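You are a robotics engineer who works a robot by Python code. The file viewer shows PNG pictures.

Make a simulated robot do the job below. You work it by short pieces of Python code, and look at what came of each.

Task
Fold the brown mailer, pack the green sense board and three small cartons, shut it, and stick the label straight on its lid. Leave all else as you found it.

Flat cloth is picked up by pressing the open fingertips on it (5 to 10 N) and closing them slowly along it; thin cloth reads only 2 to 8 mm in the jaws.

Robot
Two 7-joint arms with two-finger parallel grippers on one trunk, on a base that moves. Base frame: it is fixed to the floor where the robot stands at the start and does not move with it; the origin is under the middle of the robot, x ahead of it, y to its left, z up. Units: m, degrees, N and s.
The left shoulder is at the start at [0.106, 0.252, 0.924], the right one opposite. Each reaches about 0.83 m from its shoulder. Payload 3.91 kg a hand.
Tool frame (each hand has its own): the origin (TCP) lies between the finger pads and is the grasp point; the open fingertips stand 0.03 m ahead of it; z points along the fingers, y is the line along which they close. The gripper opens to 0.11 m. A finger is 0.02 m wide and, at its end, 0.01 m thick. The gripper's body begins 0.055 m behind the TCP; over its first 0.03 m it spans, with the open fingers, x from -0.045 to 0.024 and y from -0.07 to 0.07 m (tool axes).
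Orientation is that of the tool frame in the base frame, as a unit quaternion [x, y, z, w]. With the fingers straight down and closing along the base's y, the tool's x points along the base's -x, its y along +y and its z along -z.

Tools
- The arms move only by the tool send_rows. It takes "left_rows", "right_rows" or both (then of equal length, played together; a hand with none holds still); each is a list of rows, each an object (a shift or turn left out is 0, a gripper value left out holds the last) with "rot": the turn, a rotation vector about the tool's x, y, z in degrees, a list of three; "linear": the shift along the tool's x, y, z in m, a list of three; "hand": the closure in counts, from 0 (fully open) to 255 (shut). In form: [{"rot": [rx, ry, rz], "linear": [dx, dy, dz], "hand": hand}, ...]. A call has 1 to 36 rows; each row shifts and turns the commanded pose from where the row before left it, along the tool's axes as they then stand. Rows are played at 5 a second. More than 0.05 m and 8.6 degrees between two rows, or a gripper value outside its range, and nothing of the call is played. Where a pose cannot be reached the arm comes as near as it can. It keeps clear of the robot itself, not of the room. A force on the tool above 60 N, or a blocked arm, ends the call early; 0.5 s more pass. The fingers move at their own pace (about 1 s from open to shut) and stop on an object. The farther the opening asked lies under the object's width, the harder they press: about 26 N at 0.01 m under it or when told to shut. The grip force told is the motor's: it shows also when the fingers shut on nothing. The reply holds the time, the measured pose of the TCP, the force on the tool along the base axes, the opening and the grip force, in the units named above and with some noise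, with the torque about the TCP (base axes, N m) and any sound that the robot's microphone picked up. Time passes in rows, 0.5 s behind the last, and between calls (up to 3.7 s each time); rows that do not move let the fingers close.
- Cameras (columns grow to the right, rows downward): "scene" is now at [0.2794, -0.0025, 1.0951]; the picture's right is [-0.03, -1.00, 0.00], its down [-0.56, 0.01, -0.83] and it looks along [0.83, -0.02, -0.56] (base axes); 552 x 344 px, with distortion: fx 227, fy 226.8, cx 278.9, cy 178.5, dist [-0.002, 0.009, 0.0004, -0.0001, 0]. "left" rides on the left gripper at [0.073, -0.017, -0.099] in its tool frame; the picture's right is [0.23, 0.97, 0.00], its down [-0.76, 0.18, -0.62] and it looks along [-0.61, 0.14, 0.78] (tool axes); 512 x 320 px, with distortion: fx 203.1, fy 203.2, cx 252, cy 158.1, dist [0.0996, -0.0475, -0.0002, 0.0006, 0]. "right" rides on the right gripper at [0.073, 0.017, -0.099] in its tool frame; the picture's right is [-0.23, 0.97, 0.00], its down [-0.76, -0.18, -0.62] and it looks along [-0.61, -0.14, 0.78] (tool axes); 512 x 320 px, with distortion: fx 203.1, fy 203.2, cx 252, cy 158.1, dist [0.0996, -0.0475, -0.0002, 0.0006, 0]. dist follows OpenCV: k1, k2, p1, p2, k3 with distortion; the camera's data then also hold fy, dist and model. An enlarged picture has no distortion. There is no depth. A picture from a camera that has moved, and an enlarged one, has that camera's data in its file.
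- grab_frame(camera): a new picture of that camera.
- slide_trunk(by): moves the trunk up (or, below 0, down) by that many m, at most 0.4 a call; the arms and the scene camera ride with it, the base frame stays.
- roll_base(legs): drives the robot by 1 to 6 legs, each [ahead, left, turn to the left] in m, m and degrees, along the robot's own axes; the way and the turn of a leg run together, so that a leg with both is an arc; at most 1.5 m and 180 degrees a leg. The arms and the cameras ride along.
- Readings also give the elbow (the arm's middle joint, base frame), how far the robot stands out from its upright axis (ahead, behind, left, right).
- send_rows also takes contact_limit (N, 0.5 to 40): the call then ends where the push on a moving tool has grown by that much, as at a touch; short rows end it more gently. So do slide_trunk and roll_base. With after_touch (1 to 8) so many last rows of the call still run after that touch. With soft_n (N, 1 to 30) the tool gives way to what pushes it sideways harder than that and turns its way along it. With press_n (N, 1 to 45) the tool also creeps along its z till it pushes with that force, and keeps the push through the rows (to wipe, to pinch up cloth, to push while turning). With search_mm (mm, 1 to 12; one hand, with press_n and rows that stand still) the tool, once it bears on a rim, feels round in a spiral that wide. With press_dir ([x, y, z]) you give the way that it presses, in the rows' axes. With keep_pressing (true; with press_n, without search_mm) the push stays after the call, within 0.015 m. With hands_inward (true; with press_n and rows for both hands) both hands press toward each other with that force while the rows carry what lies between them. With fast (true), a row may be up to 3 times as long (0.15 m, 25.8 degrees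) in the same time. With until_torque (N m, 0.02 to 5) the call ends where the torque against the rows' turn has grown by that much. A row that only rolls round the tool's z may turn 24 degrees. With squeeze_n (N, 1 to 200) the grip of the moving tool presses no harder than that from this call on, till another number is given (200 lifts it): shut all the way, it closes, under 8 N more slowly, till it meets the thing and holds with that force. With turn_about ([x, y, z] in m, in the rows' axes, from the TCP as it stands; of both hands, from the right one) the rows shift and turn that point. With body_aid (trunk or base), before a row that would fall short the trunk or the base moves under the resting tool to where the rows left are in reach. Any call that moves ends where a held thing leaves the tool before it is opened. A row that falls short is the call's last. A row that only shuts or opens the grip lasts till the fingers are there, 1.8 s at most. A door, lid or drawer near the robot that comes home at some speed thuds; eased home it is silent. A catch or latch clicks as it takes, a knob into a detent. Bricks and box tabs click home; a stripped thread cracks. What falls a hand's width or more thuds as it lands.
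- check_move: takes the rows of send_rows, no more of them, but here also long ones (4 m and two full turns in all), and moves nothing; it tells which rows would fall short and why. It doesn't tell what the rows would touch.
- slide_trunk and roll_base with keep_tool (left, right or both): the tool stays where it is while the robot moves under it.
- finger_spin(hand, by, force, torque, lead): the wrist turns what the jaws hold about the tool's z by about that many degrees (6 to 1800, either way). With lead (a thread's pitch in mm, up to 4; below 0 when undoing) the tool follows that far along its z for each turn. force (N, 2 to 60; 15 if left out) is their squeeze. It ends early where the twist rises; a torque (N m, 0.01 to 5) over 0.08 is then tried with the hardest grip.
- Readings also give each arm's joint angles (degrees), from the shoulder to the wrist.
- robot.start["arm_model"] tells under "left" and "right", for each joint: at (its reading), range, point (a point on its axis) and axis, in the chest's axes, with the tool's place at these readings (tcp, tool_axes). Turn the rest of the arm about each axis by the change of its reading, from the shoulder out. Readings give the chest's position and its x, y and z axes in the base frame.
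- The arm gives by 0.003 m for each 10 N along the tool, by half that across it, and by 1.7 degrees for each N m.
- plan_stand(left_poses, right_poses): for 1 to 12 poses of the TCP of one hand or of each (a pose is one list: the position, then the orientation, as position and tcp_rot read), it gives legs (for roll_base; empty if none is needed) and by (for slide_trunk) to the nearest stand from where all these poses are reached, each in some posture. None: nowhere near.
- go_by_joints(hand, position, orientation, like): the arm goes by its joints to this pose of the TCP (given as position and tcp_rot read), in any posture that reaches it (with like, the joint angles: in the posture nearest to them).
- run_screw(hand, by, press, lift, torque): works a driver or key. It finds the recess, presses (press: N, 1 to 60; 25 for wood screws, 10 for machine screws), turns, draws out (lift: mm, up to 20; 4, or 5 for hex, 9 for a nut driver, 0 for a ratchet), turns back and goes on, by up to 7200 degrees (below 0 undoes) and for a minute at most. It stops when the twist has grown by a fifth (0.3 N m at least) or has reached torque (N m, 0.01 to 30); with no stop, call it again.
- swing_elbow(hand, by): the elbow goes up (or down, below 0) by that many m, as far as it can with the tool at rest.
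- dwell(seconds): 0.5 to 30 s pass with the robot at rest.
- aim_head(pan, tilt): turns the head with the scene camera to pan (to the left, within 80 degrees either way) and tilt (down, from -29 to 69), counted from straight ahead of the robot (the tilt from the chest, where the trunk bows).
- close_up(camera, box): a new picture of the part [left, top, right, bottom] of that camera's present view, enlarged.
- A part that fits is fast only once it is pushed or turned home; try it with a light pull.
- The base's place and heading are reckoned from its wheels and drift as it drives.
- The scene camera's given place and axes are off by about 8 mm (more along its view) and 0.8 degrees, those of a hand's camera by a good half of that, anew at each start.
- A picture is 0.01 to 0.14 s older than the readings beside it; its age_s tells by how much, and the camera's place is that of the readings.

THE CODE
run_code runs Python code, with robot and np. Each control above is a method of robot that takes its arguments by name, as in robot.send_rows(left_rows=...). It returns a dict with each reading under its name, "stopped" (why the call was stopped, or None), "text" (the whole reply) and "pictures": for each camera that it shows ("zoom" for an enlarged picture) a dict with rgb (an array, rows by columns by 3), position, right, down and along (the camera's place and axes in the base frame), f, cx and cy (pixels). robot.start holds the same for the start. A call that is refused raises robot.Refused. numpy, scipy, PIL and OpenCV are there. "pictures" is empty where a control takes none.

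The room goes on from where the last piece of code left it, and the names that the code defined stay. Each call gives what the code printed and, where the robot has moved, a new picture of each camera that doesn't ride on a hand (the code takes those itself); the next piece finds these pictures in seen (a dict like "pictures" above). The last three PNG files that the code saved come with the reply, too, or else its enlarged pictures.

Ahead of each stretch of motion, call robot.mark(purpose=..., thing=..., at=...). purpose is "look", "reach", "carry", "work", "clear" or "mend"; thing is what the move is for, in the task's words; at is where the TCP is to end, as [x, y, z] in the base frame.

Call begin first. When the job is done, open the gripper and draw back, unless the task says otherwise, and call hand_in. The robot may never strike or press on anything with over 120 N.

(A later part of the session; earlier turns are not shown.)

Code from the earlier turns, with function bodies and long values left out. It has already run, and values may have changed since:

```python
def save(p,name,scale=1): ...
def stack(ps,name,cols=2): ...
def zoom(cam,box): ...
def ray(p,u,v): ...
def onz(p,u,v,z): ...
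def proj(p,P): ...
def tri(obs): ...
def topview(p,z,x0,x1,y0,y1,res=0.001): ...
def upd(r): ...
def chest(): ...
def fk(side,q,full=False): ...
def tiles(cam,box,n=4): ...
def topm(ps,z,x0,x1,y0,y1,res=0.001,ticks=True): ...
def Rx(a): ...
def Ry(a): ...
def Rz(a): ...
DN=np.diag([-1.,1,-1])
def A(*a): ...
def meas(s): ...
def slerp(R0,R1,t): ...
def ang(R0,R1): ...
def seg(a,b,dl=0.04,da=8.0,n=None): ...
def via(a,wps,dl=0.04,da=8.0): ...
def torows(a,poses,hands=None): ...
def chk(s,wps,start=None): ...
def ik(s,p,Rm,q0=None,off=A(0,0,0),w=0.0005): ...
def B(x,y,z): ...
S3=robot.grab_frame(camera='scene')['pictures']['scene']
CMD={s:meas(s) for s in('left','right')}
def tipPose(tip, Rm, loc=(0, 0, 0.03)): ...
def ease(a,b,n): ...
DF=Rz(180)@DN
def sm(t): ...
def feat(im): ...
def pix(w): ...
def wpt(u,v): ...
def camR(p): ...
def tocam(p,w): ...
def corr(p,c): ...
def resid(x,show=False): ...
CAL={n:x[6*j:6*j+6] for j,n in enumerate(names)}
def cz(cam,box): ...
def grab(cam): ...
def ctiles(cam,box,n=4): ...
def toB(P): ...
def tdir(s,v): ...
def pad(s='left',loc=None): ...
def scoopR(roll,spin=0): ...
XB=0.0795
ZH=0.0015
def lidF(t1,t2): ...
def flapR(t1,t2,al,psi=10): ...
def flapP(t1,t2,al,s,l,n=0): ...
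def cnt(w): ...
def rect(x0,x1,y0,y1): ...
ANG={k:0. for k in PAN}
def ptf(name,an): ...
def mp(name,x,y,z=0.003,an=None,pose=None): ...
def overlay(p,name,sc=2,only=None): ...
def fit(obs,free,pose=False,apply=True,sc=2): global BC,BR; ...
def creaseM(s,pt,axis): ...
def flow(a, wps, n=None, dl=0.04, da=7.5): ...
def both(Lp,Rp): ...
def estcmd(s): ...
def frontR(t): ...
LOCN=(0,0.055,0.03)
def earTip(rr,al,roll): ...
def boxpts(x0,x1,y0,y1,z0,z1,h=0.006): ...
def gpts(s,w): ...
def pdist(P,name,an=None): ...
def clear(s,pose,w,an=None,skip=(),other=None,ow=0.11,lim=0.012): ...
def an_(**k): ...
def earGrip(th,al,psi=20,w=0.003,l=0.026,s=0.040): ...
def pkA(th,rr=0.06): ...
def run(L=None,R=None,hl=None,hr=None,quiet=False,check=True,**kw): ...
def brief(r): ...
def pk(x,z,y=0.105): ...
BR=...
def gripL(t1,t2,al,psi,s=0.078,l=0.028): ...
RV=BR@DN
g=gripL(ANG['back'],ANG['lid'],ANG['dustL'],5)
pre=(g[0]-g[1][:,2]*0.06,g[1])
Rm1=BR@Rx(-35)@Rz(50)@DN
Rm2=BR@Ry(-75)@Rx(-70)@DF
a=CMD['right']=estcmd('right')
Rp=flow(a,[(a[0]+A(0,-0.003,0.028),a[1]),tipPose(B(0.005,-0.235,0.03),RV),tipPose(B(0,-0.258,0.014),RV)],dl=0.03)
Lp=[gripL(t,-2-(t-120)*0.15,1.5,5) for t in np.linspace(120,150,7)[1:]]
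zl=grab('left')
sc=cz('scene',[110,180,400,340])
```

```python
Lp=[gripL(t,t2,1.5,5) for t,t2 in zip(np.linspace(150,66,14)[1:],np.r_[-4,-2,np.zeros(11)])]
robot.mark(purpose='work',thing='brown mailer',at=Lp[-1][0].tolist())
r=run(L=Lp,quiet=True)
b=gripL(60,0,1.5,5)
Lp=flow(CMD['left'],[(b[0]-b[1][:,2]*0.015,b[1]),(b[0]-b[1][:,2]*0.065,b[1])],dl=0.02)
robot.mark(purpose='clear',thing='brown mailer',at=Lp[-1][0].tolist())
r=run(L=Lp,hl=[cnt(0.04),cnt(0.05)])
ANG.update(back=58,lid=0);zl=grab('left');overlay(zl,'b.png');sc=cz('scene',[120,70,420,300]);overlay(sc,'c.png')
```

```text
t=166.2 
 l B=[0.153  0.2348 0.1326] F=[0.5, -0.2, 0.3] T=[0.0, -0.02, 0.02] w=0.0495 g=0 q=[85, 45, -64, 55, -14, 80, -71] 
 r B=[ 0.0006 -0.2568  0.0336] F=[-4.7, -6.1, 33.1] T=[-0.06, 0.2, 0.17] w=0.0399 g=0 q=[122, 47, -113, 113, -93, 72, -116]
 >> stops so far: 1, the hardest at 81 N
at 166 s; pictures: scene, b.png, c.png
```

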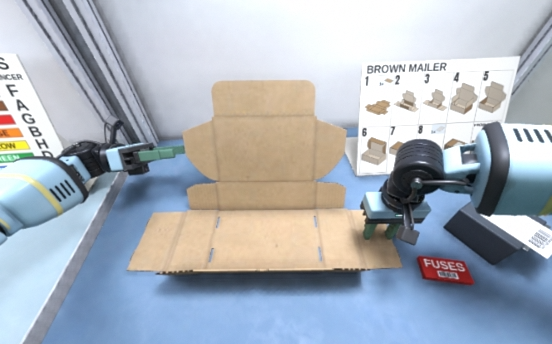

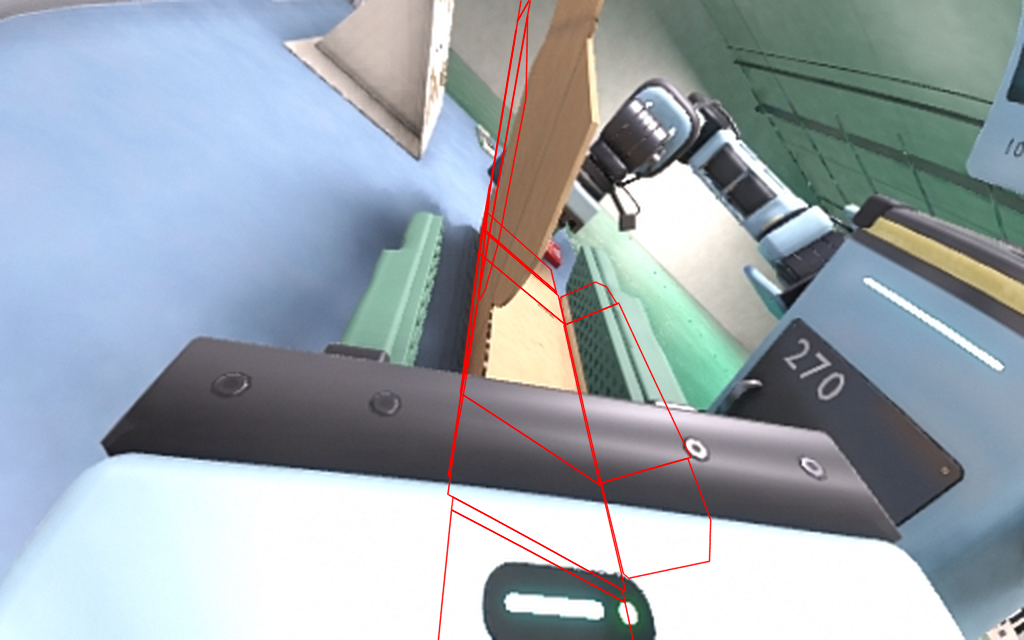

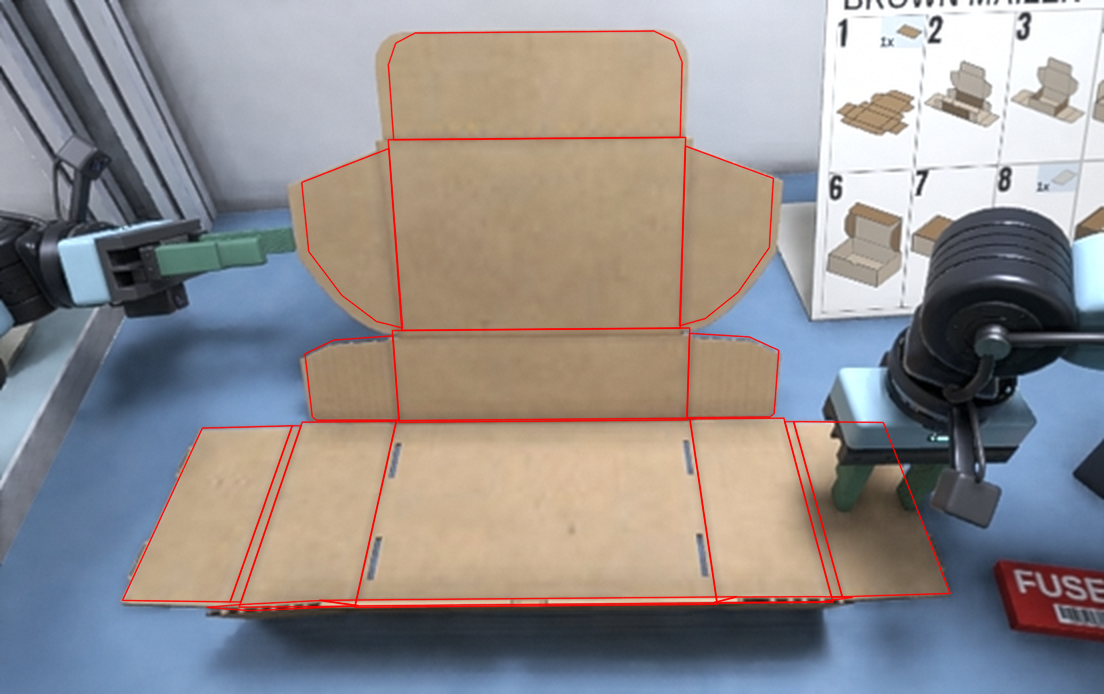

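```python
slots=[(sc,(399,443),'base',.058,.1193),(sc,(392,477),'base',.026,.1193),(sc,(379,537),'base',-.026,.1193),(sc,(371,579),'base',-.058,.1193),(sc,(686,440),'base',.058,-.1193),(sc,(690,474),'base',.026,-.1193),(sc,(699,534),'base',-.026,-.1193),(sc,(705,576),'base',-.058,-.1193)]
fit(slots+[(sc,(388,335),'back',.160,.1225),(sc,(378,143),'lid',.3115,.1147),(sc,(694,141),'lid',.3115,-.1147),(sc,(288,186),'dustL',.280,.184),(sc,(783,181),'dustR',.280,-.184),(sc,(301,359),'ebL',.1403,.197),(zl,(598,124),'dustL',.280,.184),(zl,(592,38),'dustL',.305,.1147),(sc,(206,609),'efL',-.1403,.197),(sc,(330,600),'front',-.158,.1225),(sc,(853,600),'efR',-.1403,-.197)],['back','lid','dustL','dustR','ebL','efL','front','efR'],pose=True)
def pushed(s,pose,name,a0,w=0,an=None,amax=175):
    f=pose[0]+gpts(s,w)[0]@pose[1].T;an=dict(an or ANG);last=a0
    for a in np.arange(a0,amax,2.0):
        an[name]=a
        if pdist(f,name,an)<0.002: last=a+1
        elif a>last+3: break
    return last
def pokeL(x,y,z,lean): return tipPose(B(x,y,z),BR@Rx(-lean)@Rz(90)@DN)
WB=[(0.128,0.187,0.036,50),(0.095,0.182,0.036,46),(0.058,0.168,0.034,36),(0.032,0.138,0.03,22),(0.028,0.106,0.022,9),(0.038,0.083,0.014,0),(0.05,0.07,0.010,0)]
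pb=flow(pokeL(*WB[0]),[pokeL(*w) for w in WB[1:]],dl=0.014);a=0
for p in [pokeL(*WB[0])]+pb:
    a=pushed('left',p,'ebL',a);print(toB(p[0]+p[1][:,2]*.03),a,clear('left',p,0,an_(ebL=a),skip=('ebL',)))
WF=[(-0.122,0.18,0.03,10),(-0.092,0.18,0.028,10),(-0.058,0.168,0.026,8),(-0.033,0.138,0.022,5),(-0.028,0.106,0.016,2),(-0.038,0.083,0.012,0),(-0.05,0.07,0.010,0)]
pf=flow(pokeL(*WF[0]),[pokeL(*w) for w in WF[1:]],dl=0.014);a=-2
for p in [pokeL(*WF[0])]+pf:
    a=pushed('left',p,'efL',a);print(toB(p[0]+p[1][:,2]*.03),a,clear('left',p,0,an_(efL=a,ebL=70),skip=('efL',)))
```

```text
{'back': np.float64(65.4), 'lid': np.float64(0.2), 'dustL': np.float64(1.0), 'dustR': np.float64(-2.3), 'ebL': np.float64(-0.2), 'efL': np.float64(-2.5), 'front': np.float64(71.2), 'efR': np.float64(-1.5)} [0.7312 0.3068 0.6936] res mm [0.1 0.5 0.1 0.5 0.8 1.5 1.  1.  1.2 0.6 1.4 0.9 0.6 0.1 0.2 0.7 0.9 5.  1.1]
[0.128 0.187 0.036] 0 {'tab': 0.028}
[0.1141 0.1857 0.036 ] 7.0 {'tab': 0.029}
[0.1007 0.1833 0.036 ] 18.0 {'tab': 0.029}
[0.0875 0.1803 0.0356] 27.0 {'tab': 0.029}
[0.0743 0.1761 0.0351] 38.0 {'tab': 0.029}
[0.0623 0.1706 0.0344] 49.0 {'tab': 0.028}
[0.0521 0.1639 0.0332] 60.0 {'tab': 0.028}
[0.0422 0.155  0.032 ] 71.0 {'tab': 0.027}
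[0.0346 0.1448 0.0307] 82.0 {'tab': 0.027}
[0.0312 0.1343 0.0295] 91.0 {'tab': 0.026}
[0.0294 0.123  0.0269] 104.0 {'tab': 0.024}
[0.0282 0.1114 0.0236] 117.0 {'tab': 0.022}
[0.0288 0.1004 0.0203] 128.0 {'tab': 0.019}
[0.0336 0.0896 0.0165] 139.0 {'tab': 0.016}
[0.0402 0.0797 0.013 ] 152.0 {'tab': 0.013}
[0.05 0.07 0.01] 163.0 {'tab': 0.01, 'f:base': 0.007, 'b:lid': 0.011}
[-0.122  0.18   0.03 ] -1.0 {'tab': 0.028}
[-0.1086  0.1801  0.0291] 12.0 {'tab': 0.027}
[-0.0955  0.18    0.0282] 25.0 {'tab': 0.026}
[-0.0824  0.1789  0.0275] 36.0 {'tab': 0.026}
[-0.0695  0.1742  0.0268] 47.0 {'tab': 0.025}
[-0.0582  0.1681  0.026 ] 56.0 {'tab': 0.025}
[-0.0481  0.1604  0.025 ] 65.0 {'tab': 0.024}
[-0.0391  0.15    0.0237] 76.0 {'tab': 0.023}
[-0.0332  0.1388  0.0221] 87.0 {'tab': 0.021}
[-0.0303  0.127   0.0201] 102.0 {'tab': 0.019}
[-0.0284  0.1143  0.0176] 117.0 {'tab': 0.017}
[-0.0285  0.102   0.0153] 128.0 {'tab': 0.015}
[-0.0335  0.0901  0.0132] 141.0 {'tab': 0.013}
[-0.0405  0.0794  0.0114] 152.0 {'tab': 0.011}
[-0.05  0.07  0.01] 165.0 {'tab': 0.01, 'f:base': 0.007}
at 166 s; pictures: none, as the robot has not moved
```

```python
a=CMD['left']=meas('left')
p0=pokeL(*WB[0])
Lp=flow(a,[(B(0.15,0.245,0.10),slerp(a[1],p0[1],0.55)),pokeL(0.135,0.198,0.042,50),p0],dl=0.025)
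print([clear('left',p,0.03) for p in Lp])
robot.mark(purpose='reach',thing='brown mailer',at=p0[0].tolist())
r=run(L=Lp,hl=255,quiet=True)
robot.mark(purpose='work',thing='brown mailer',at=pb[-2][0].tolist())
r=run(L=pb[:11],quiet=True)
r=run(L=pb[11:]+[pb[-1]],contact_limit=7)
ANG.update(ebL=155);zl=grab('left');overlay(zl,'b.png');sc=cz('scene',[120,130,360,290]);overlay(sc,'c.png')
```

```text
[{'tab': 0.071}, {'tab': 0.076}, {'tab': 0.075}, {'tab': 0.073}, {'tab': 0.062}, {'tab': 0.048}, {'tab': 0.036, 'f:ebL': 0.005}, {'tab': 0.028, 'f:ebL': 0.0}]
t=174.4 
 l B=[0.0496 0.0702 0.0418] F=[-1.1, 0.1, -0.6] T=[0.0, 0.01, 0.0] w=0.0001 g=18 q=[113, 27, -98, 97, -94, 80, -19] 
 r B=[ 0.0017 -0.2556  0.0336] F=[-4.7, -3.8, 32.2] T=[-0.09, 0.22, 0.15] w=0.0396 g=0 q=[122, 47, -113, 112, -93, 72, -116]
 >> stops so far: 1, the hardest at 81 N
at 174 s; pictures: scene, b.png, c.png
```

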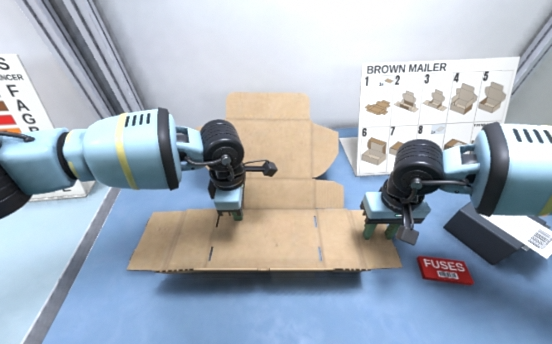

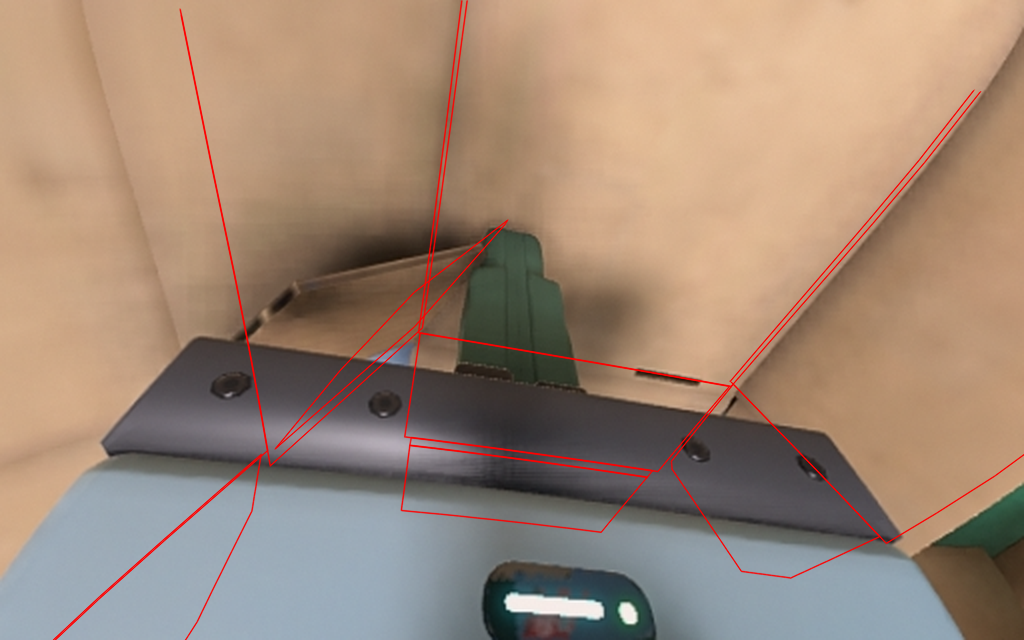

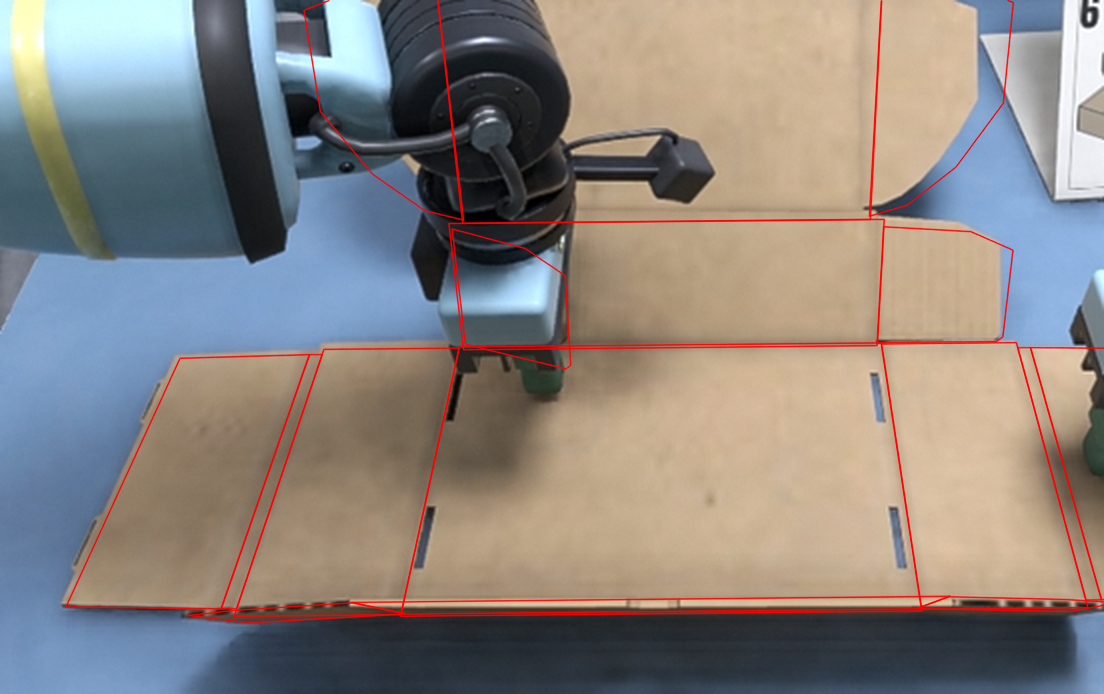

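```python
ANG.update(ebL=70)
WF[0]=(-0.127,0.182,0.03,10)
Lp=flow(CMD['left'],[pokeL(0.034,0.088,0.015,0),pokeL(0.022,0.115,0.022,4),pokeL(0.016,0.15,0.028,8),pokeL(-0.02,0.2,0.03,10),pokeL(-0.075,0.218,0.03,10),pokeL(-0.12,0.21,0.03,10),pokeL(*WF[0])],dl=0.022)
print([clear('left',p,0) for p in Lp[4:]])
robot.mark(purpose='reach',thing='brown mailer',at=Lp[-1][0].tolist())
r=run(L=Lp)
zl=grab('left');overlay(zl,'b.png');sc=cz('scene',[120,130,360,290]);overlay(sc,'c.png')
```

```text
[{'tab': 0.027, 'f:ebL': 0.0}, {'tab': 0.028}, {'tab': 0.028}, {'tab': 0.028}, {'tab': 0.028}, {'tab': 0.028}, {'tab': 0.028}, {'tab': 0.028}, {'tab': 0.028, 'f:efL': 0.005}, {'tab': 0.028, 'f:efL': 0.006}]
t=177.6 
 l B=[-0.1301  0.1873  0.0627] F=[-0.6, 0.7, 0.5] T=[0.02, 0.01, -0.01] w=0.0001 g=18 q=[111, 65, -98, 142, -99, 75, -11] 
 r B=[ 0.0018 -0.2556  0.0336] F=[-4.2, -4.3, 33.0] T=[-0.03, 0.21, 0.12] w=0.0396 g=0 q=[122, 47, -113, 112, -93, 72, -116]
 >> stops so far: 1, the hardest at 81 N
at 178 s; pictures: scene, b.png, c.png
```

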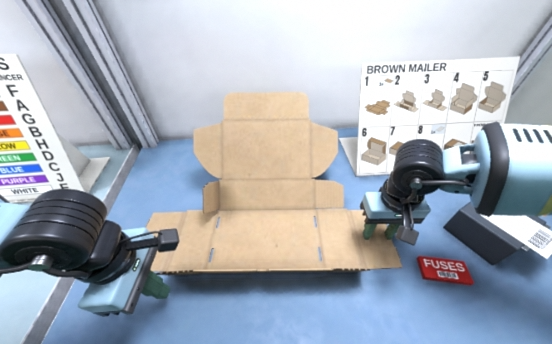

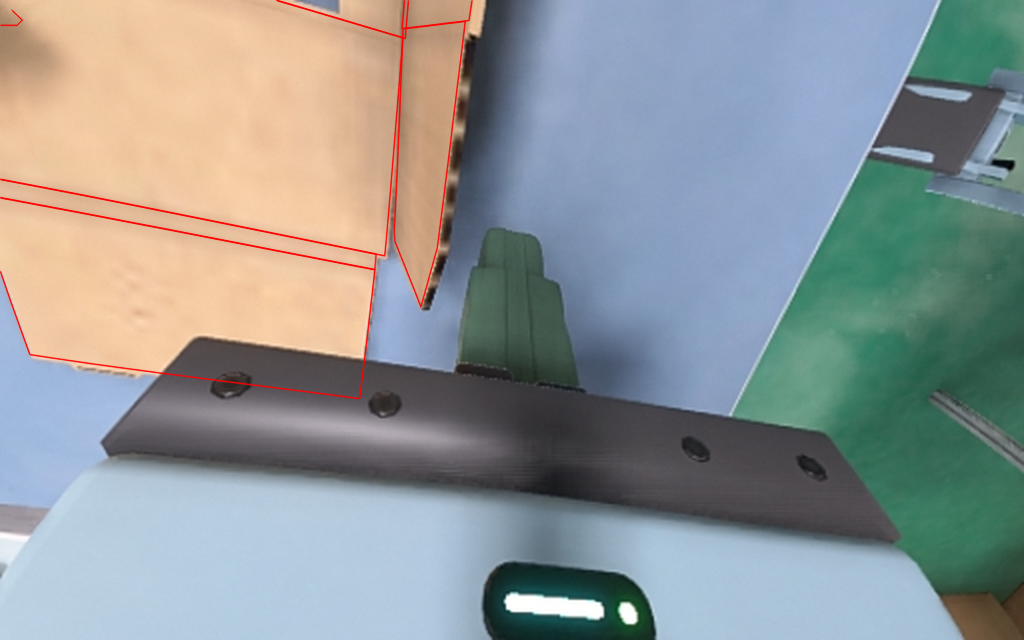

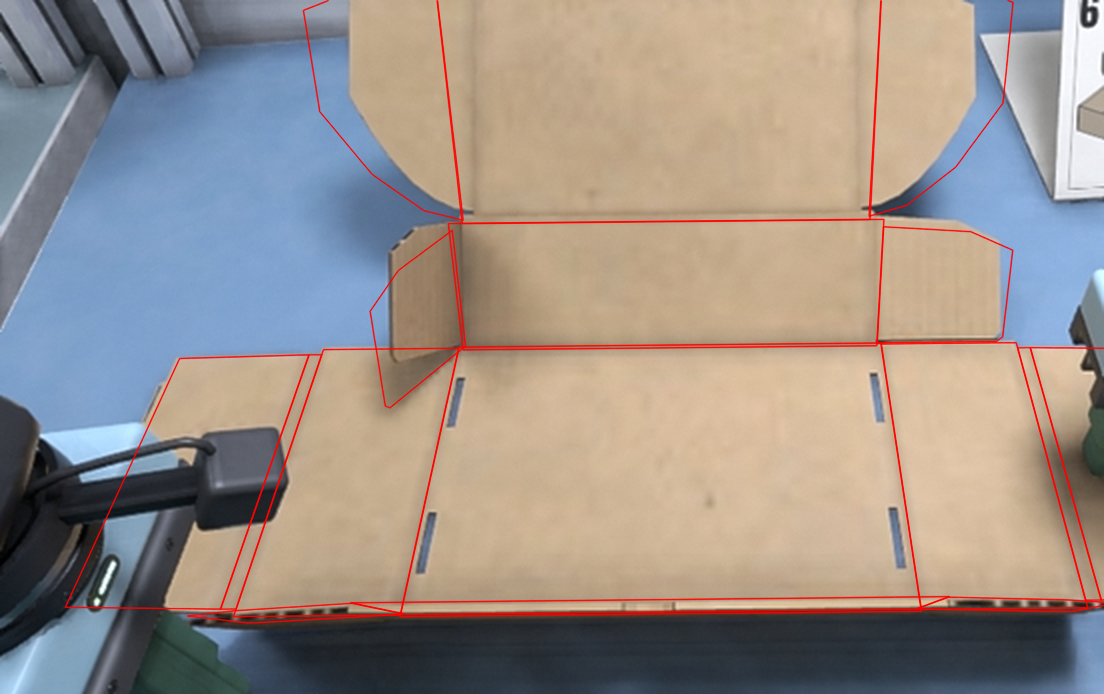

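```python
ANG.update(back=46)
fit([(sc,(461,213),'back',.160,.1225),(sc,(391,253),'ebL',.1403,.197),(sc,(396,362),'ebL',.0835,.1955),(sc,(1000,245),'ebR',.1403,-.197),(sc,(350,95),'dustL',.226,.184)],['back','ebL','lid'])
pf=flow(pokeL(*WF[0]),[pokeL(*w) for w in WF[1:]],dl=0.014)
robot.mark(purpose='work',thing='brown mailer',at=pf[-1][0].tolist())
r=run(L=pf[:11],quiet=True)
r=run(L=pf[11:],contact_limit=7)
ANG.update(efL=155);zl=grab('left');overlay(zl,'b.png')
```

```text
{'back': np.float64(45.4), 'ebL': np.float64(75.4), 'lid': np.float64(4.3)} None res mm [0.4 0.5 0.4 2.8 3.6]
t=182.2 
 l B=[-0.0511  0.0703  0.0425] F=[0.9, 0.7, -0.2] T=[0.03, -0.01, -0.03] w=0.0001 g=18 q=[112, 32, -99, 118, -98, 82, -2] 
 r B=[ 0.0018 -0.2555  0.0336] F=[-3.8, -4.2, 32.1] T=[-0.08, 0.22, 0.1] w=0.0396 g=0 q=[122, 47, -113, 112, -93, 72, -116]
 >> stops so far: 1, the hardest at 81 N
at 182 s; pictures: scene, b.png
```

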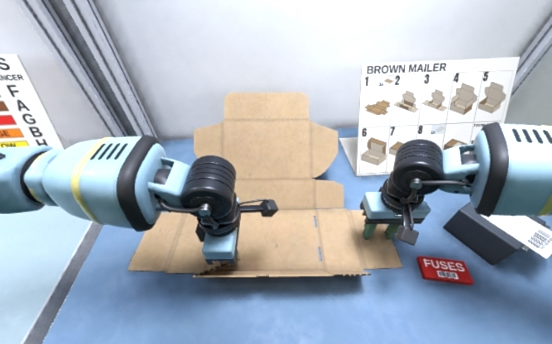

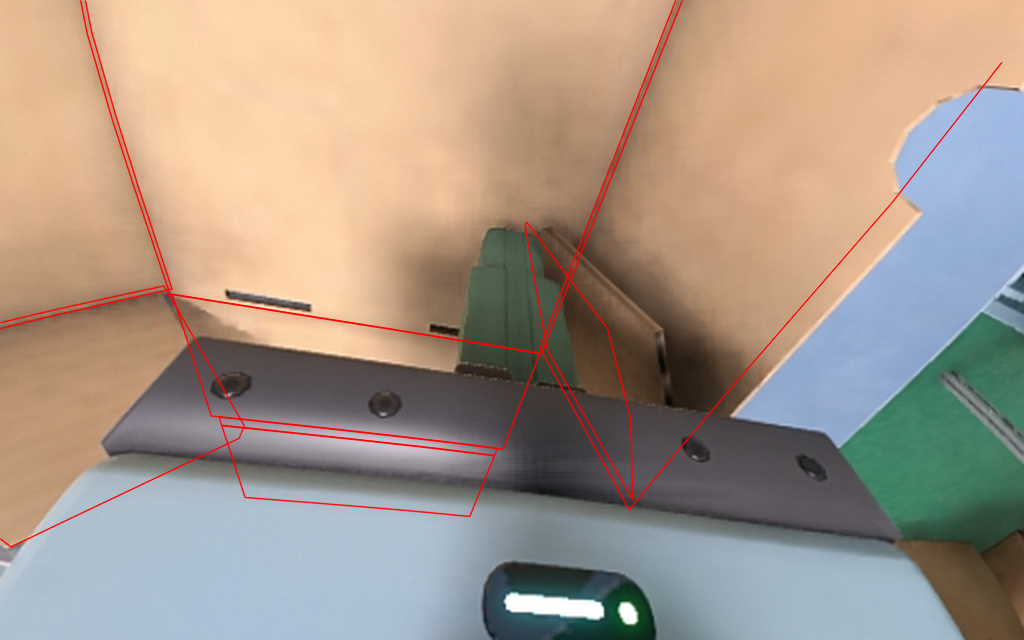

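```python
ANG.update(front=62,efL=76,lid=0,back=45.4)
print('card',onz(S3 if False else grab('scene'),359,175,0.84),onz(corr(S3,CAL['scene']),497,169,0.84))
def pokeR(x,y,z,lean): return tipPose(B(x,y,z),BR@Rx(lean)@DN)
WB=[(0.147,-0.19,0.028,42),(0.115,-0.186,0.034,40),(0.085,-0.18,0.036,36),(0.056,-0.168,0.034,28),(0.032,-0.138,0.03,16),(0.028,-0.106,0.022,7),(0.038,-0.083,0.014,0),(0.05,-0.07,0.010,0)]
pb=flow(pokeR(*WB[0]),[pokeR(*w) for w in WB[1:]],dl=0.016);a=0
holdL=tipPose(B(0,0.258,0.003),BR@DN)
for k,p in enumerate([pokeR(*WB[0])]+pb):
    an=an_(back=min(65,45+5*k) if k<11 else 50);a=pushed('right',p,'ebR',a,an=an);an['ebR']=a;print(toB(p[0]+p[1][:,2]*.03),a,clear('right',p,0,an,skip=('ebR',),other=holdL))
print(pokeR(*WB[0])[0]-pokeR(*WB[0])[1][:,2]*0.19)
```

```text
card [0.9389 0.0413 0.84  ] [ 0.9603 -0.3685  0.84  ]
[ 0.147 -0.19   0.028] 0 {'tab': 0.021}
[ 0.1324 -0.1885  0.0312] 1.0 {'tab': 0.025}
[ 0.1179 -0.1865  0.0336] 10.0 {'tab': 0.027}
[ 0.1033 -0.1842  0.0352] 19.0 {'tab': 0.029}
[ 0.0888 -0.181   0.036 ] 28.0 {'tab': 0.03}
[ 0.0747 -0.177   0.0353] 39.0 {'tab': 0.03}
[ 0.0612 -0.1712  0.0344] 50.0 {'tab': 0.029}
[ 0.0503 -0.1637  0.0334] 61.0 {'tab': 0.029}
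[ 0.0403 -0.1534  0.032 ] 74.0 {'tab': 0.028}
[ 0.0332 -0.1418  0.0305] 85.0 {'tab': 0.028}
[ 0.0303 -0.1298  0.0285] 98.0 {'tab': 0.026}
[ 0.0285 -0.1166  0.0251] 107.0 {'tab': 0.023}
[ 0.0281 -0.1039  0.0214] 120.0 {'tab': 0.02}
[ 0.0325 -0.0917  0.0172] 131.0 {'tab': 0.017}
[ 0.0396 -0.0806  0.0133] 146.0 {'tab': 0.013}
[ 0.05 -0.07  0.01] 159.0 {'tab': 0.01, 'f:base': 0.007}
[ 0.8823 -0.0286  1.0315]
at 182 s; pictures: none, as the robot has not moved
```

```python
a=CMD['left'];RV=BR@DN
Lp=flow(a,[pokeL(-0.034,0.089,0.014,0),pokeL(-0.02,0.108,0.024,0),pokeL(0.004,0.112,0.055,0),tipPose(B(0.005,0.125,0.105),slerp(a[1],RV,0.3)),tipPose(B(0.003,0.205,0.095),slerp(a[1],RV,0.75)),tipPose(B(0,0.255,0.04),RV),tipPose(B(0,0.258,0.012),RV)],dl=0.025)
print(len(Lp),[clear('left',p,0) for p in Lp[3:]])
a=CMD['right']=estcmd('right')
Rp=[a]*4+flow(a,[(a[0]+A(0.002,0,0.03),a[1]),pokeR(0.09,-0.235,0.04,25),pokeR(0.148,-0.215,0.03,42),pokeR(*WB[0])],dl=0.025,n=len(Lp)-4)
print([clear('right',p,0.02) for p in Rp[8:]])
robot.mark(purpose='reach',thing='brown mailer',at=Rp[-1][0].tolist())
r=run(Lp,Rp,hl=[255]*(len(Lp)-4)+[cnt(0.04)],hr=[cnt(0.04)]*6+[255]+[255])
for s in CMD: print(meas(s)[0]-CMD[s][0]);CMD[s]=meas(s)
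r=run(L=seg(CMD['left'],tipPose(B(0,0.258,0.003),RV),n=2),quiet=True)
r=run(L=[CMD['left']]*4,press_n=30,keep_pressing=True)
zr=grab('right');overlay(zr,'b.png');sc=cz('scene',[150,130,390,290]);overlay(sc,'c.png')
```

```text
17 [{'tab': 0.061}, {'tab': 0.079}, {'tab': 0.095}, {'tab': 0.104}, {'tab': 0.105}, {'tab': 0.104}, {'tab': 0.103}, {'tab': 0.1}, {'tab': 0.098}, {'tab': 0.094}, {'tab': 0.081}, {'tab': 0.059}, {'tab': 0.037}, {'tab': 0.012}]
[{'tab': 0.031}, {'tab': 0.031}, {'tab': 0.032}, {'tab': 0.031}, {'tab': 0.027}, {'tab': 0.022}, {'tab': 0.017}, {'tab': 0.016}, {'tab': 0.015}]
t=186.8 
 l B=[-0.002   0.2585  0.0457] F=[-0.2, -0.1, -0.5] T=[-0.02, -0.01, -0.01] w=0.0401 g=0 q=[113, 60, -99, 115, -96, 80, -123] 
 r B=[ 0.1461 -0.2132  0.0426] F=[0.2, 0.0, -0.5] T=[0.0, -0.01, 0.04] w=0.0002 g=19 q=[105, 39, -92, 70, -54, 62, -164]
 >> stops so far: 1, the hardest at 81 N
[-0.002   0.0005  0.0037]
[-0.0009 -0.0032 -0.0077]
t=188.5 
 l B=[-0.0016  0.2575  0.0329] F=[-4.4, 5.1, 29.2] T=[-0.06, 0.21, -0.05] w=0.0396 g=0 q=[112, 60, -99, 115, -98, 79, -123] 
 r B=[ 0.1443 -0.2129  0.0431] F=[0.0, 0.1, -0.9] T=[0.04, 0.02, 0.04] w=0.0002 g=19 q=[105, 39, -92, 70, -54, 62, -164]
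 >> stops so far: 1, the hardest at 81 N
at 189 s; pictures: scene, b.png, c.png
```

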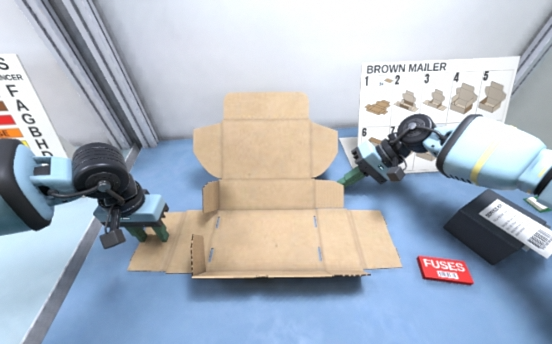

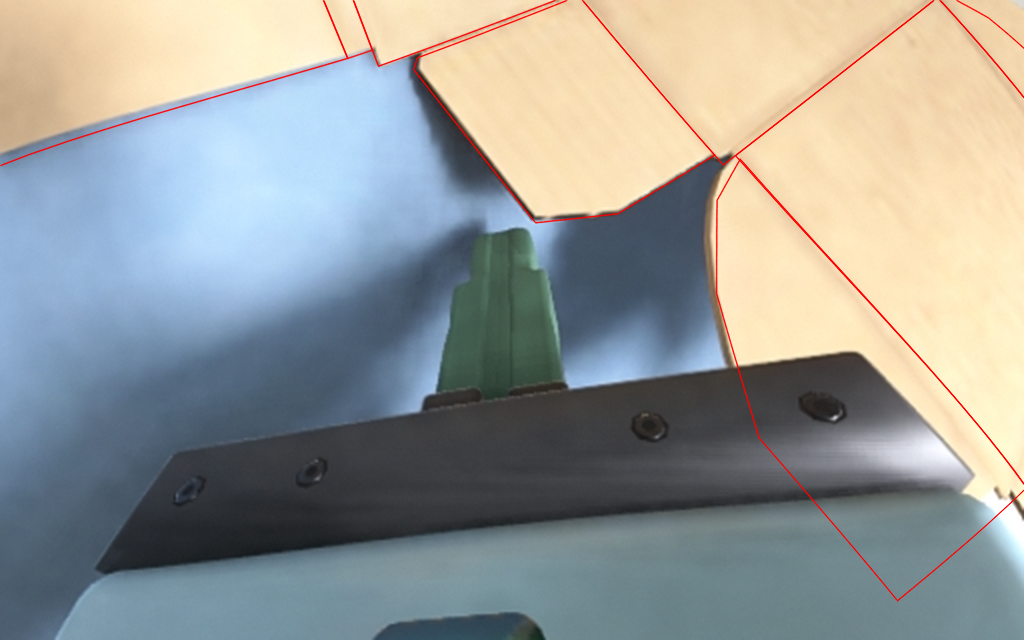

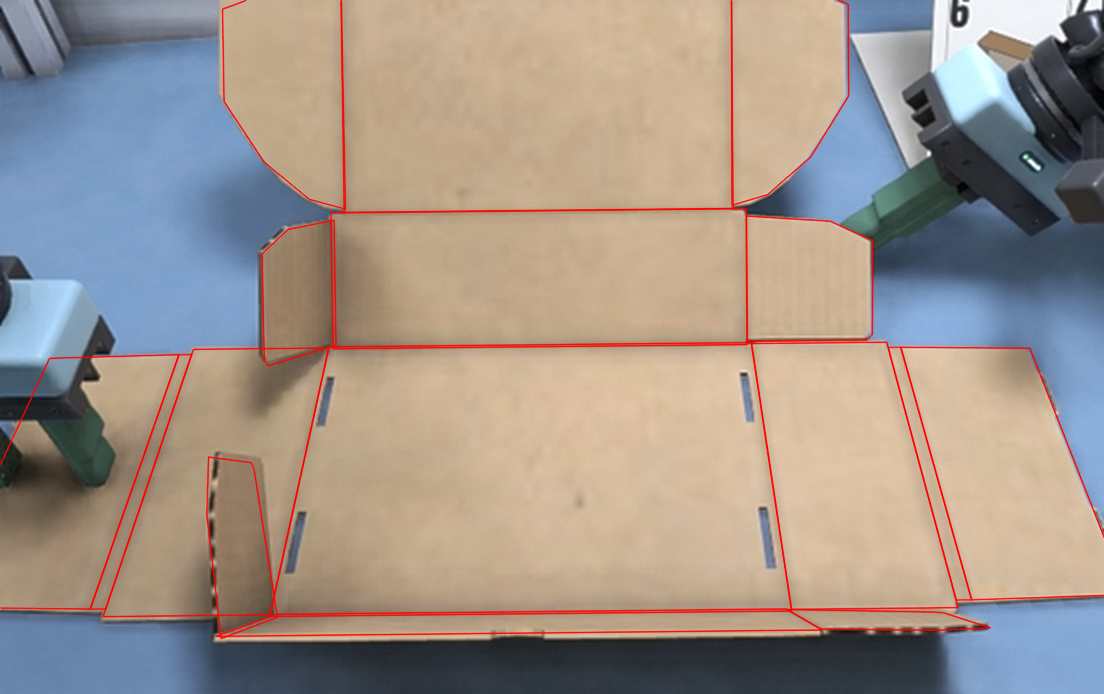

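```python
ANG.update(efL=79,front=61.5)
CMD['right']=meas('right')
WB[0]=(0.135,-0.183,0.029,42);WB[1]=(0.112,-0.182,0.034,40)
pb=flow(CMD['right'],[pokeR(*w) for w in WB],dl=0.016)
robot.mark(purpose='work',thing='brown mailer',at=pb[-1][0].tolist())
r=run(R=pb[:-4],quiet=True)
r=run(R=pb[-4:],contact_limit=7)
ANG.update(ebR=155);overlay(grab('right'),'a.png')
ANG.update(ebR=75)
WF=[(-0.133,-0.183,0.03,8),(-0.095,-0.18,0.028,8),(-0.058,-0.168,0.026,7),(-0.033,-0.138,0.022,5),(-0.028,-0.106,0.016,2),(-0.038,-0.083,0.012,0),(-0.05,-0.07,0.010,0)]
Rp=flow(CMD['right'],[pokeR(0.034,-0.088,0.015,0),pokeR(0.02,-0.115,0.022,4),pokeR(0.01,-0.15,0.028,8),pokeR(-0.025,-0.2,0.03,8),pokeR(-0.075,-0.22,0.03,8),pokeR(-0.128,-0.213,0.03,8),pokeR(*WF[0])],dl=0.022)
print([clear('right',p,0) for p in Rp[4:]])
robot.mark(purpose='reach',thing='brown mailer',at=Rp[-1][0].tolist())
r=run(R=Rp)
zr=grab('right');overlay(zr,'b.png');sc=cz('scene',[150,130,390,290]);overlay(sc,'c.png')
```

```text
t=194.7 
 l B=[-0.0015  0.2574  0.0328] F=[-4.1, 4.7, 29.9] T=[-0.04, 0.18, -0.04] w=0.0396 g=0 q=[111, 59, -100, 114, -98, 79, -123] 
 r B=[ 0.0513 -0.0703  0.0382] F=[-0.5, -0.6, 0.4] T=[-0.01, 0.01, 0.02] w=0.0002 g=19 q=[121, 14, -111, 88, -84, 71, -109]
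 >> stops so far: 1, the hardest at 81 N
[{'tab': 0.027}, {'tab': 0.028}, {'tab': 0.029}, {'tab': 0.029}, {'tab': 0.029}, {'tab': 0.029}, {'tab': 0.029}, {'tab': 0.029}, {'tab': 0.029}, {'tab': 0.029, 'f:efR': 0.007}]
t=198.7 
 l B=[-0.0015  0.2574  0.0328] F=[-4.6, 5.0, 31.3] T=[-0.02, 0.22, -0.06] w=0.0396 g=0 q=[112, 60, -99, 115, -98, 79, -123] 
 r B=[-0.1308 -0.1883  0.0579] F=[-0.3, -0.4, 0.9] T=[-0.04, 0.0, 0.02] w=0.0002 g=19 q=[128, 47, -115, 140, -98, 65, -89]
 >> stops so far: 1, the hardest at 81 N
at 199 s; pictures: scene, a.png, b.png, c.png
```

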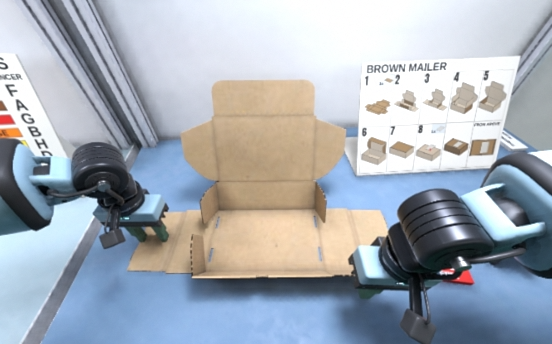

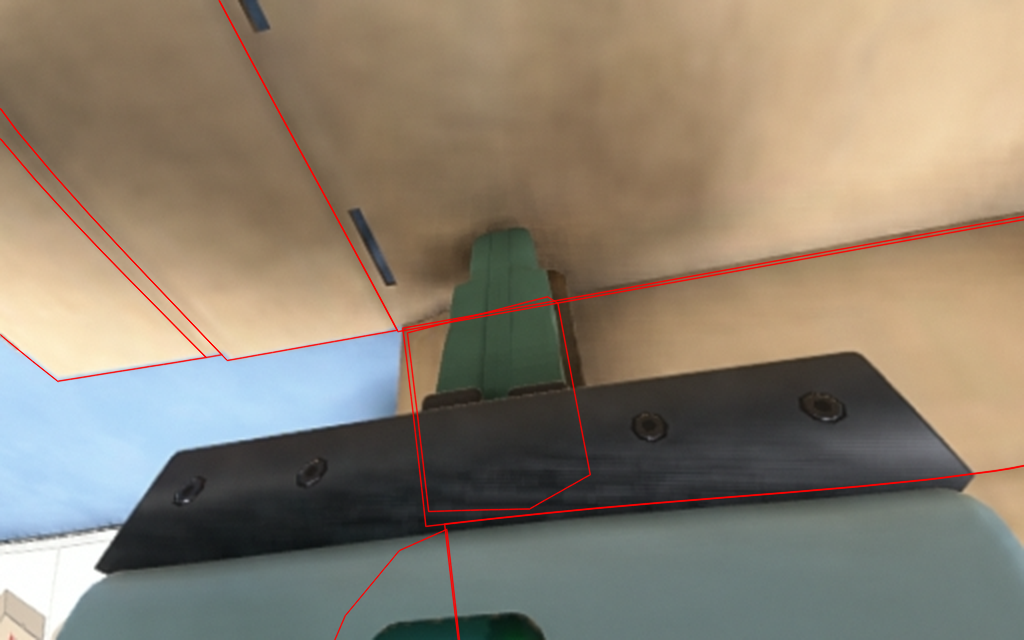

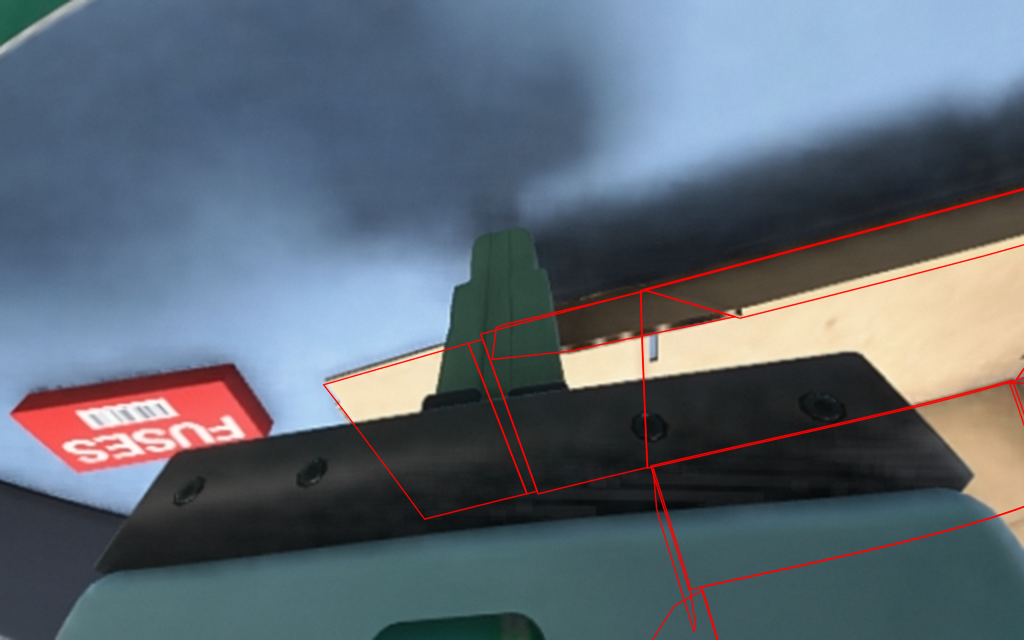

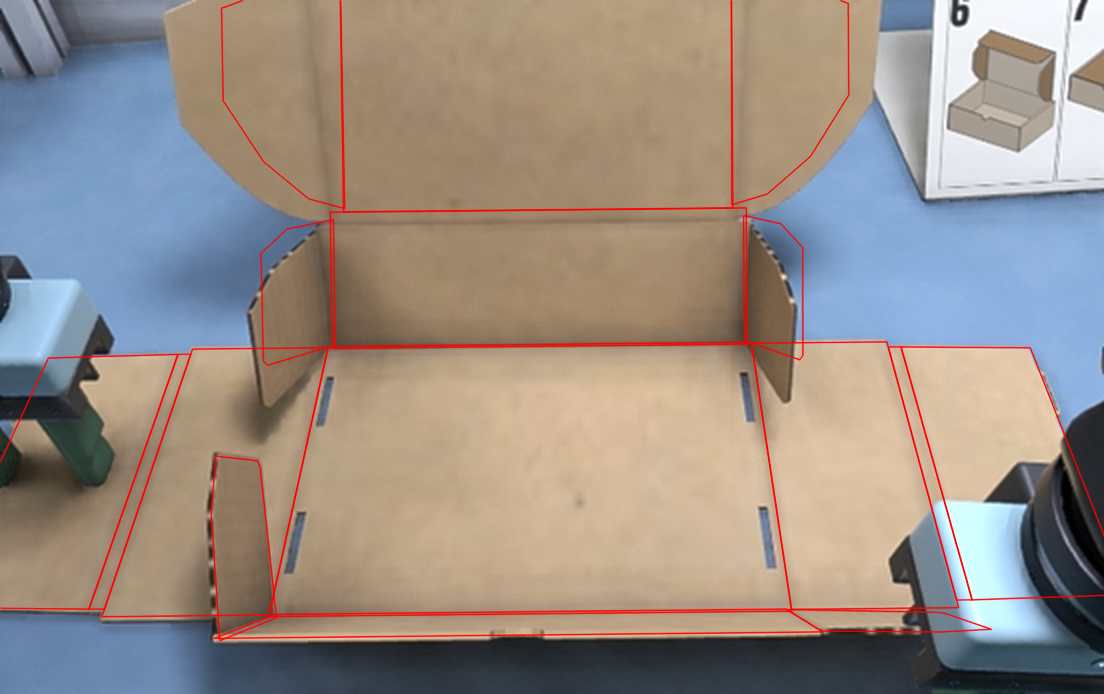

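```python
ANG.update(back=65,ebR=78)
CMD['right']=meas('right')
pf=flow(CMD['right'],[pokeR(*w) for w in WF[1:]],dl=0.015)
robot.mark(purpose='work',thing='brown mailer',at=pf[-1][0].tolist())
r=run(R=pf[:-4],quiet=True)
r=run(R=pf[-4:],contact_limit=7)
Rp=flow(CMD['right'],[pokeR(-0.034,-0.089,0.014,0),pokeR(-0.02,-0.108,0.02,0),pokeR(0.004,-0.106,0.022,0),pokeR(0.004,-0.07,0.018,0),pokeR(0.0,-0.05,0.009,0)],dl=0.015)
robot.mark(purpose='reach',thing='brown mailer',at=Rp[-1][0].tolist())
r=run(R=Rp+[Rp[-1]],hr=[255]*(len(Rp)-3)+[cnt(0.08)],quiet=True)
r=run(R=seg(CMD['right'],pokeR(0,-0.05,0.003,0),n=1),quiet=True)
r=run(R=[CMD['right']]*4,press_n=26,keep_pressing=True)
ANG.update(front=70,efR=78)
sc=cz('scene',[150,130,390,290]);overlay(sc,'c.png');zl=grab('left');overlay(zl,'b.png')
```

```text
t=204.0 
 l B=[-0.0014  0.2573  0.0328] F=[-5.2, 4.3, 30.8] T=[-0.07, 0.21, -0.06] w=0.0396 g=0 q=[112, 60, -99, 115, -98, 79, -123] 
 r B=[-0.0494 -0.0694  0.0407] F=[-0.1, -0.9, -0.3] T=[-0.02, -0.02, 0.02] w=0.0002 g=18 q=[125, 18, -112, 112, -90, 69, -89]
 >> stops so far: 1, the hardest at 81 N
t=208.1 
 l B=[-0.0015  0.2572  0.0329] F=[-0.8, 5.7, 28.7] T=[-0.04, 0.14, -0.03] w=0.0396 g=0 q=[112, 60, -99, 115, -98, 79, -123] 
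 r B=[-0.0013 -0.0493  0.0327] F=[-1.7, -3.5, 27.8] T=[-0.23, 0.14, 0.01] w=0.0800 g=0 q=[122, 13, -110, 98, -87, 70, -97]
 >> stops so far: 1, the hardest at 81 N
at 208 s; pictures: scene, c.png, b.png
```

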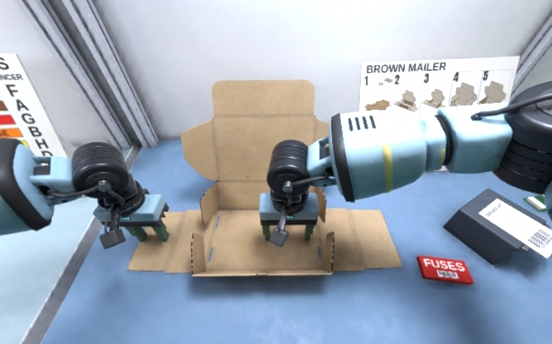

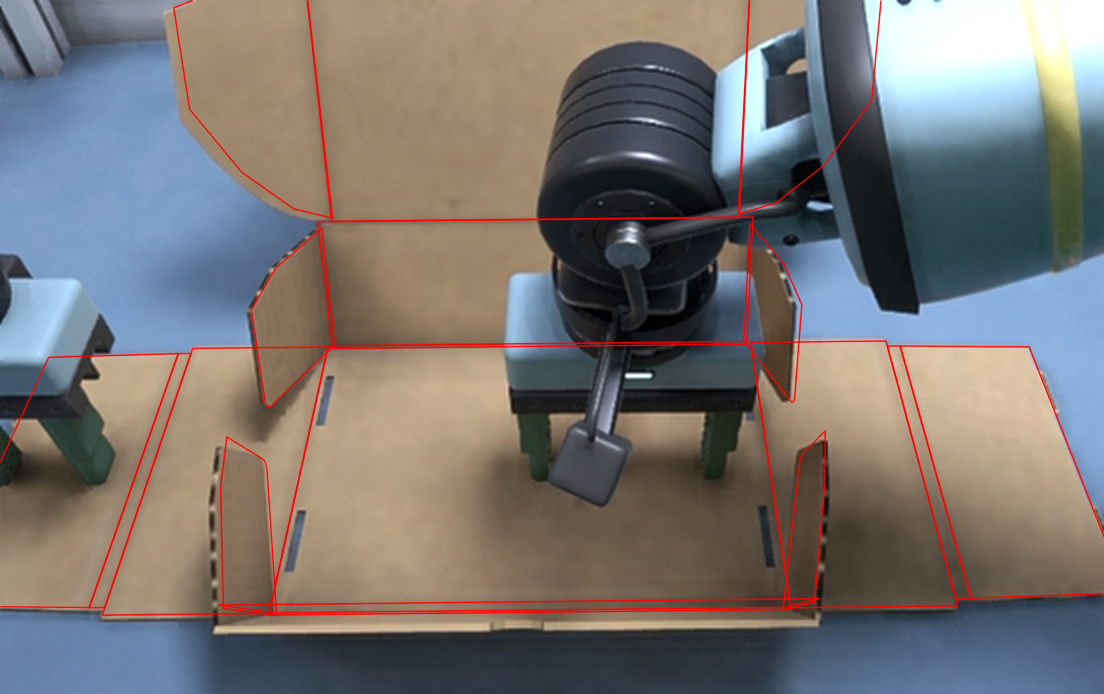

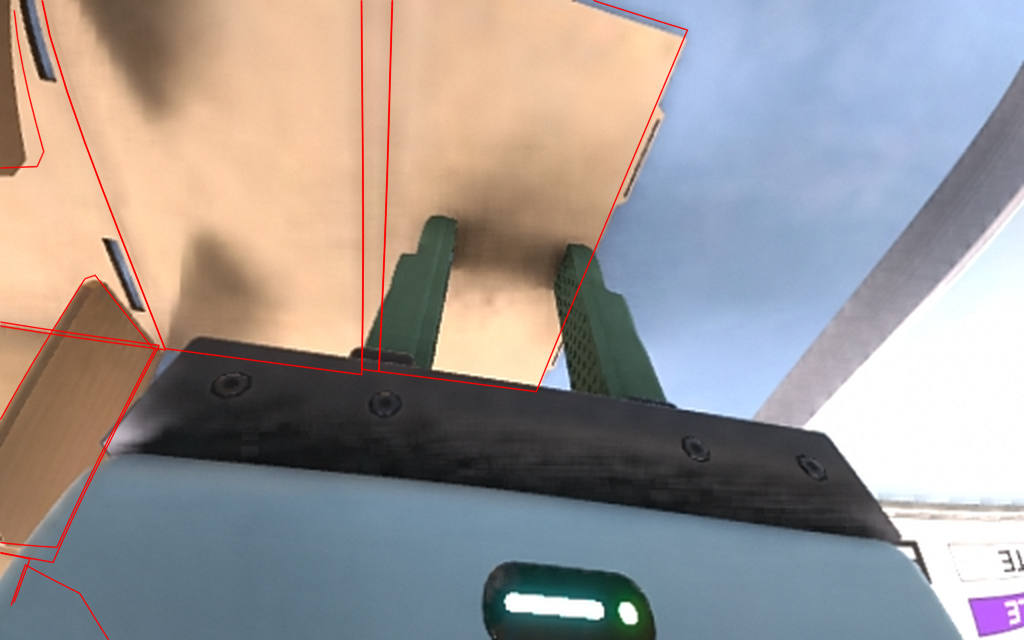

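```python
ANG.update(front=63,ebR=80,ebL=77)
RE=BR@Rx(-2.5)@DN
a=CMD['left']=estcmd('left')
Lp=flow(a,[(a[0]+A(0,0,0.022),a[1]),tipPose(B(0,0.296,0.016),RE,LOCN),tipPose(B(0,0.2935,0.008),RE,LOCN)],n=6)
robot.mark(purpose='reach',thing='brown mailer',at=Lp[-1][0].tolist())
r=run(L=Lp,hl=[cnt(0.04),cnt(0.04),0],quiet=True);print(meas('left')[0]-CMD['left'][0]);CMD['left']=meas('left')
zl=cz('left',[270,70,390,170]);save(zl,'b.png',2)
r=run(L=seg(CMD['left'],tipPose(B(0,0.2925,-0.004),RE,LOCN),dl=0.002),contact_limit=5,quiet=True);print(r['stopped'],r['left_force'],pad('left',LOCN))
a=CMD['left']
r=run(L=seg(a,(a[0]+BR@A(0,-0.005,0),a[1]),n=2),quiet=True)
robot.mark(purpose='work',thing='brown mailer',at=tipPose(B(0,0.285,0.022),RE,LOCN)[0].tolist())
r=run(L=[CMD['left']]*4,press_n=11,press_dir=tdir('left',BR@A(0,-1,0)));c0=pad('left',LOCN);print(c0)
hg=A(c0[0],0.2087,0.0015);v0=c0-hg;R0_=CMD['left'][1];CMD['left']=tipPose(B(*c0),R0_,LOCN)
Lp=[tipPose(B(*(hg+Rx(t)@v0)),R0_,LOCN) for t in(2,4.5,7,10,13,16)]
r=run(L=Lp,press_n=11,press_dir=tdir('left',BR@A(0,-1,0)));c=pad('left',LOCN);print(c,np.linalg.norm(c-hg))
ANG.update(topL=8,inL=8)
zl=grab('left');overlay(zl,'a.png');sc=cz('scene',[90,150,290,290]);overlay(sc,'c.png')
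```

```text
[ 0.0021  0.0014 -0.005 ]
stopped in row 4 (left hand): the force on the tool changed by as much as was asked; the commanded pose now lies on the row's line, as far along as the tool got [0.4, 0.3, 1.0] [0.0011 0.2933 0.001 ]
t=213.4 
 l B=[0.0004 0.2347 0.0323] F=[-0.3, 12.5, 2.1] T=[0.4, 0.0, -0.05] w=0.1100 g=0 q=[111, 57, -98, 115, -97, 79, -120] 
 r B=[-0.0011 -0.0492  0.0327] F=[-4.1, -7.1, 27.4] T=[-0.12, 0.21, -0.05] w=0.0800 g=0 q=[122, 13, -110, 98, -87, 70, -97]
 >> stops so far: 1, the hardest at 81 N
[0.0003 0.2887 0.0006]
t=215.1 
 l B=[0.0006 0.2319 0.0542] F=[0.3, 9.1, 1.2] T=[0.33, -0.01, 0.01] w=0.1100 g=0 q=[112, 57, -96, 116, -95, 81, -120] 
 r B=[-0.0011 -0.0492  0.0327] F=[-4.3, -6.5, 25.6] T=[-0.11, 0.18, 0.04] w=0.0800 g=0 q=[122, 13, -110, 98, -87, 70, -97]
 >> stops so far: 1, the hardest at 81 N
[0.0004 0.2859 0.0225] 0.07998599999795798
at 215 s; pictures: scene, b.png, a.png, c.png
```

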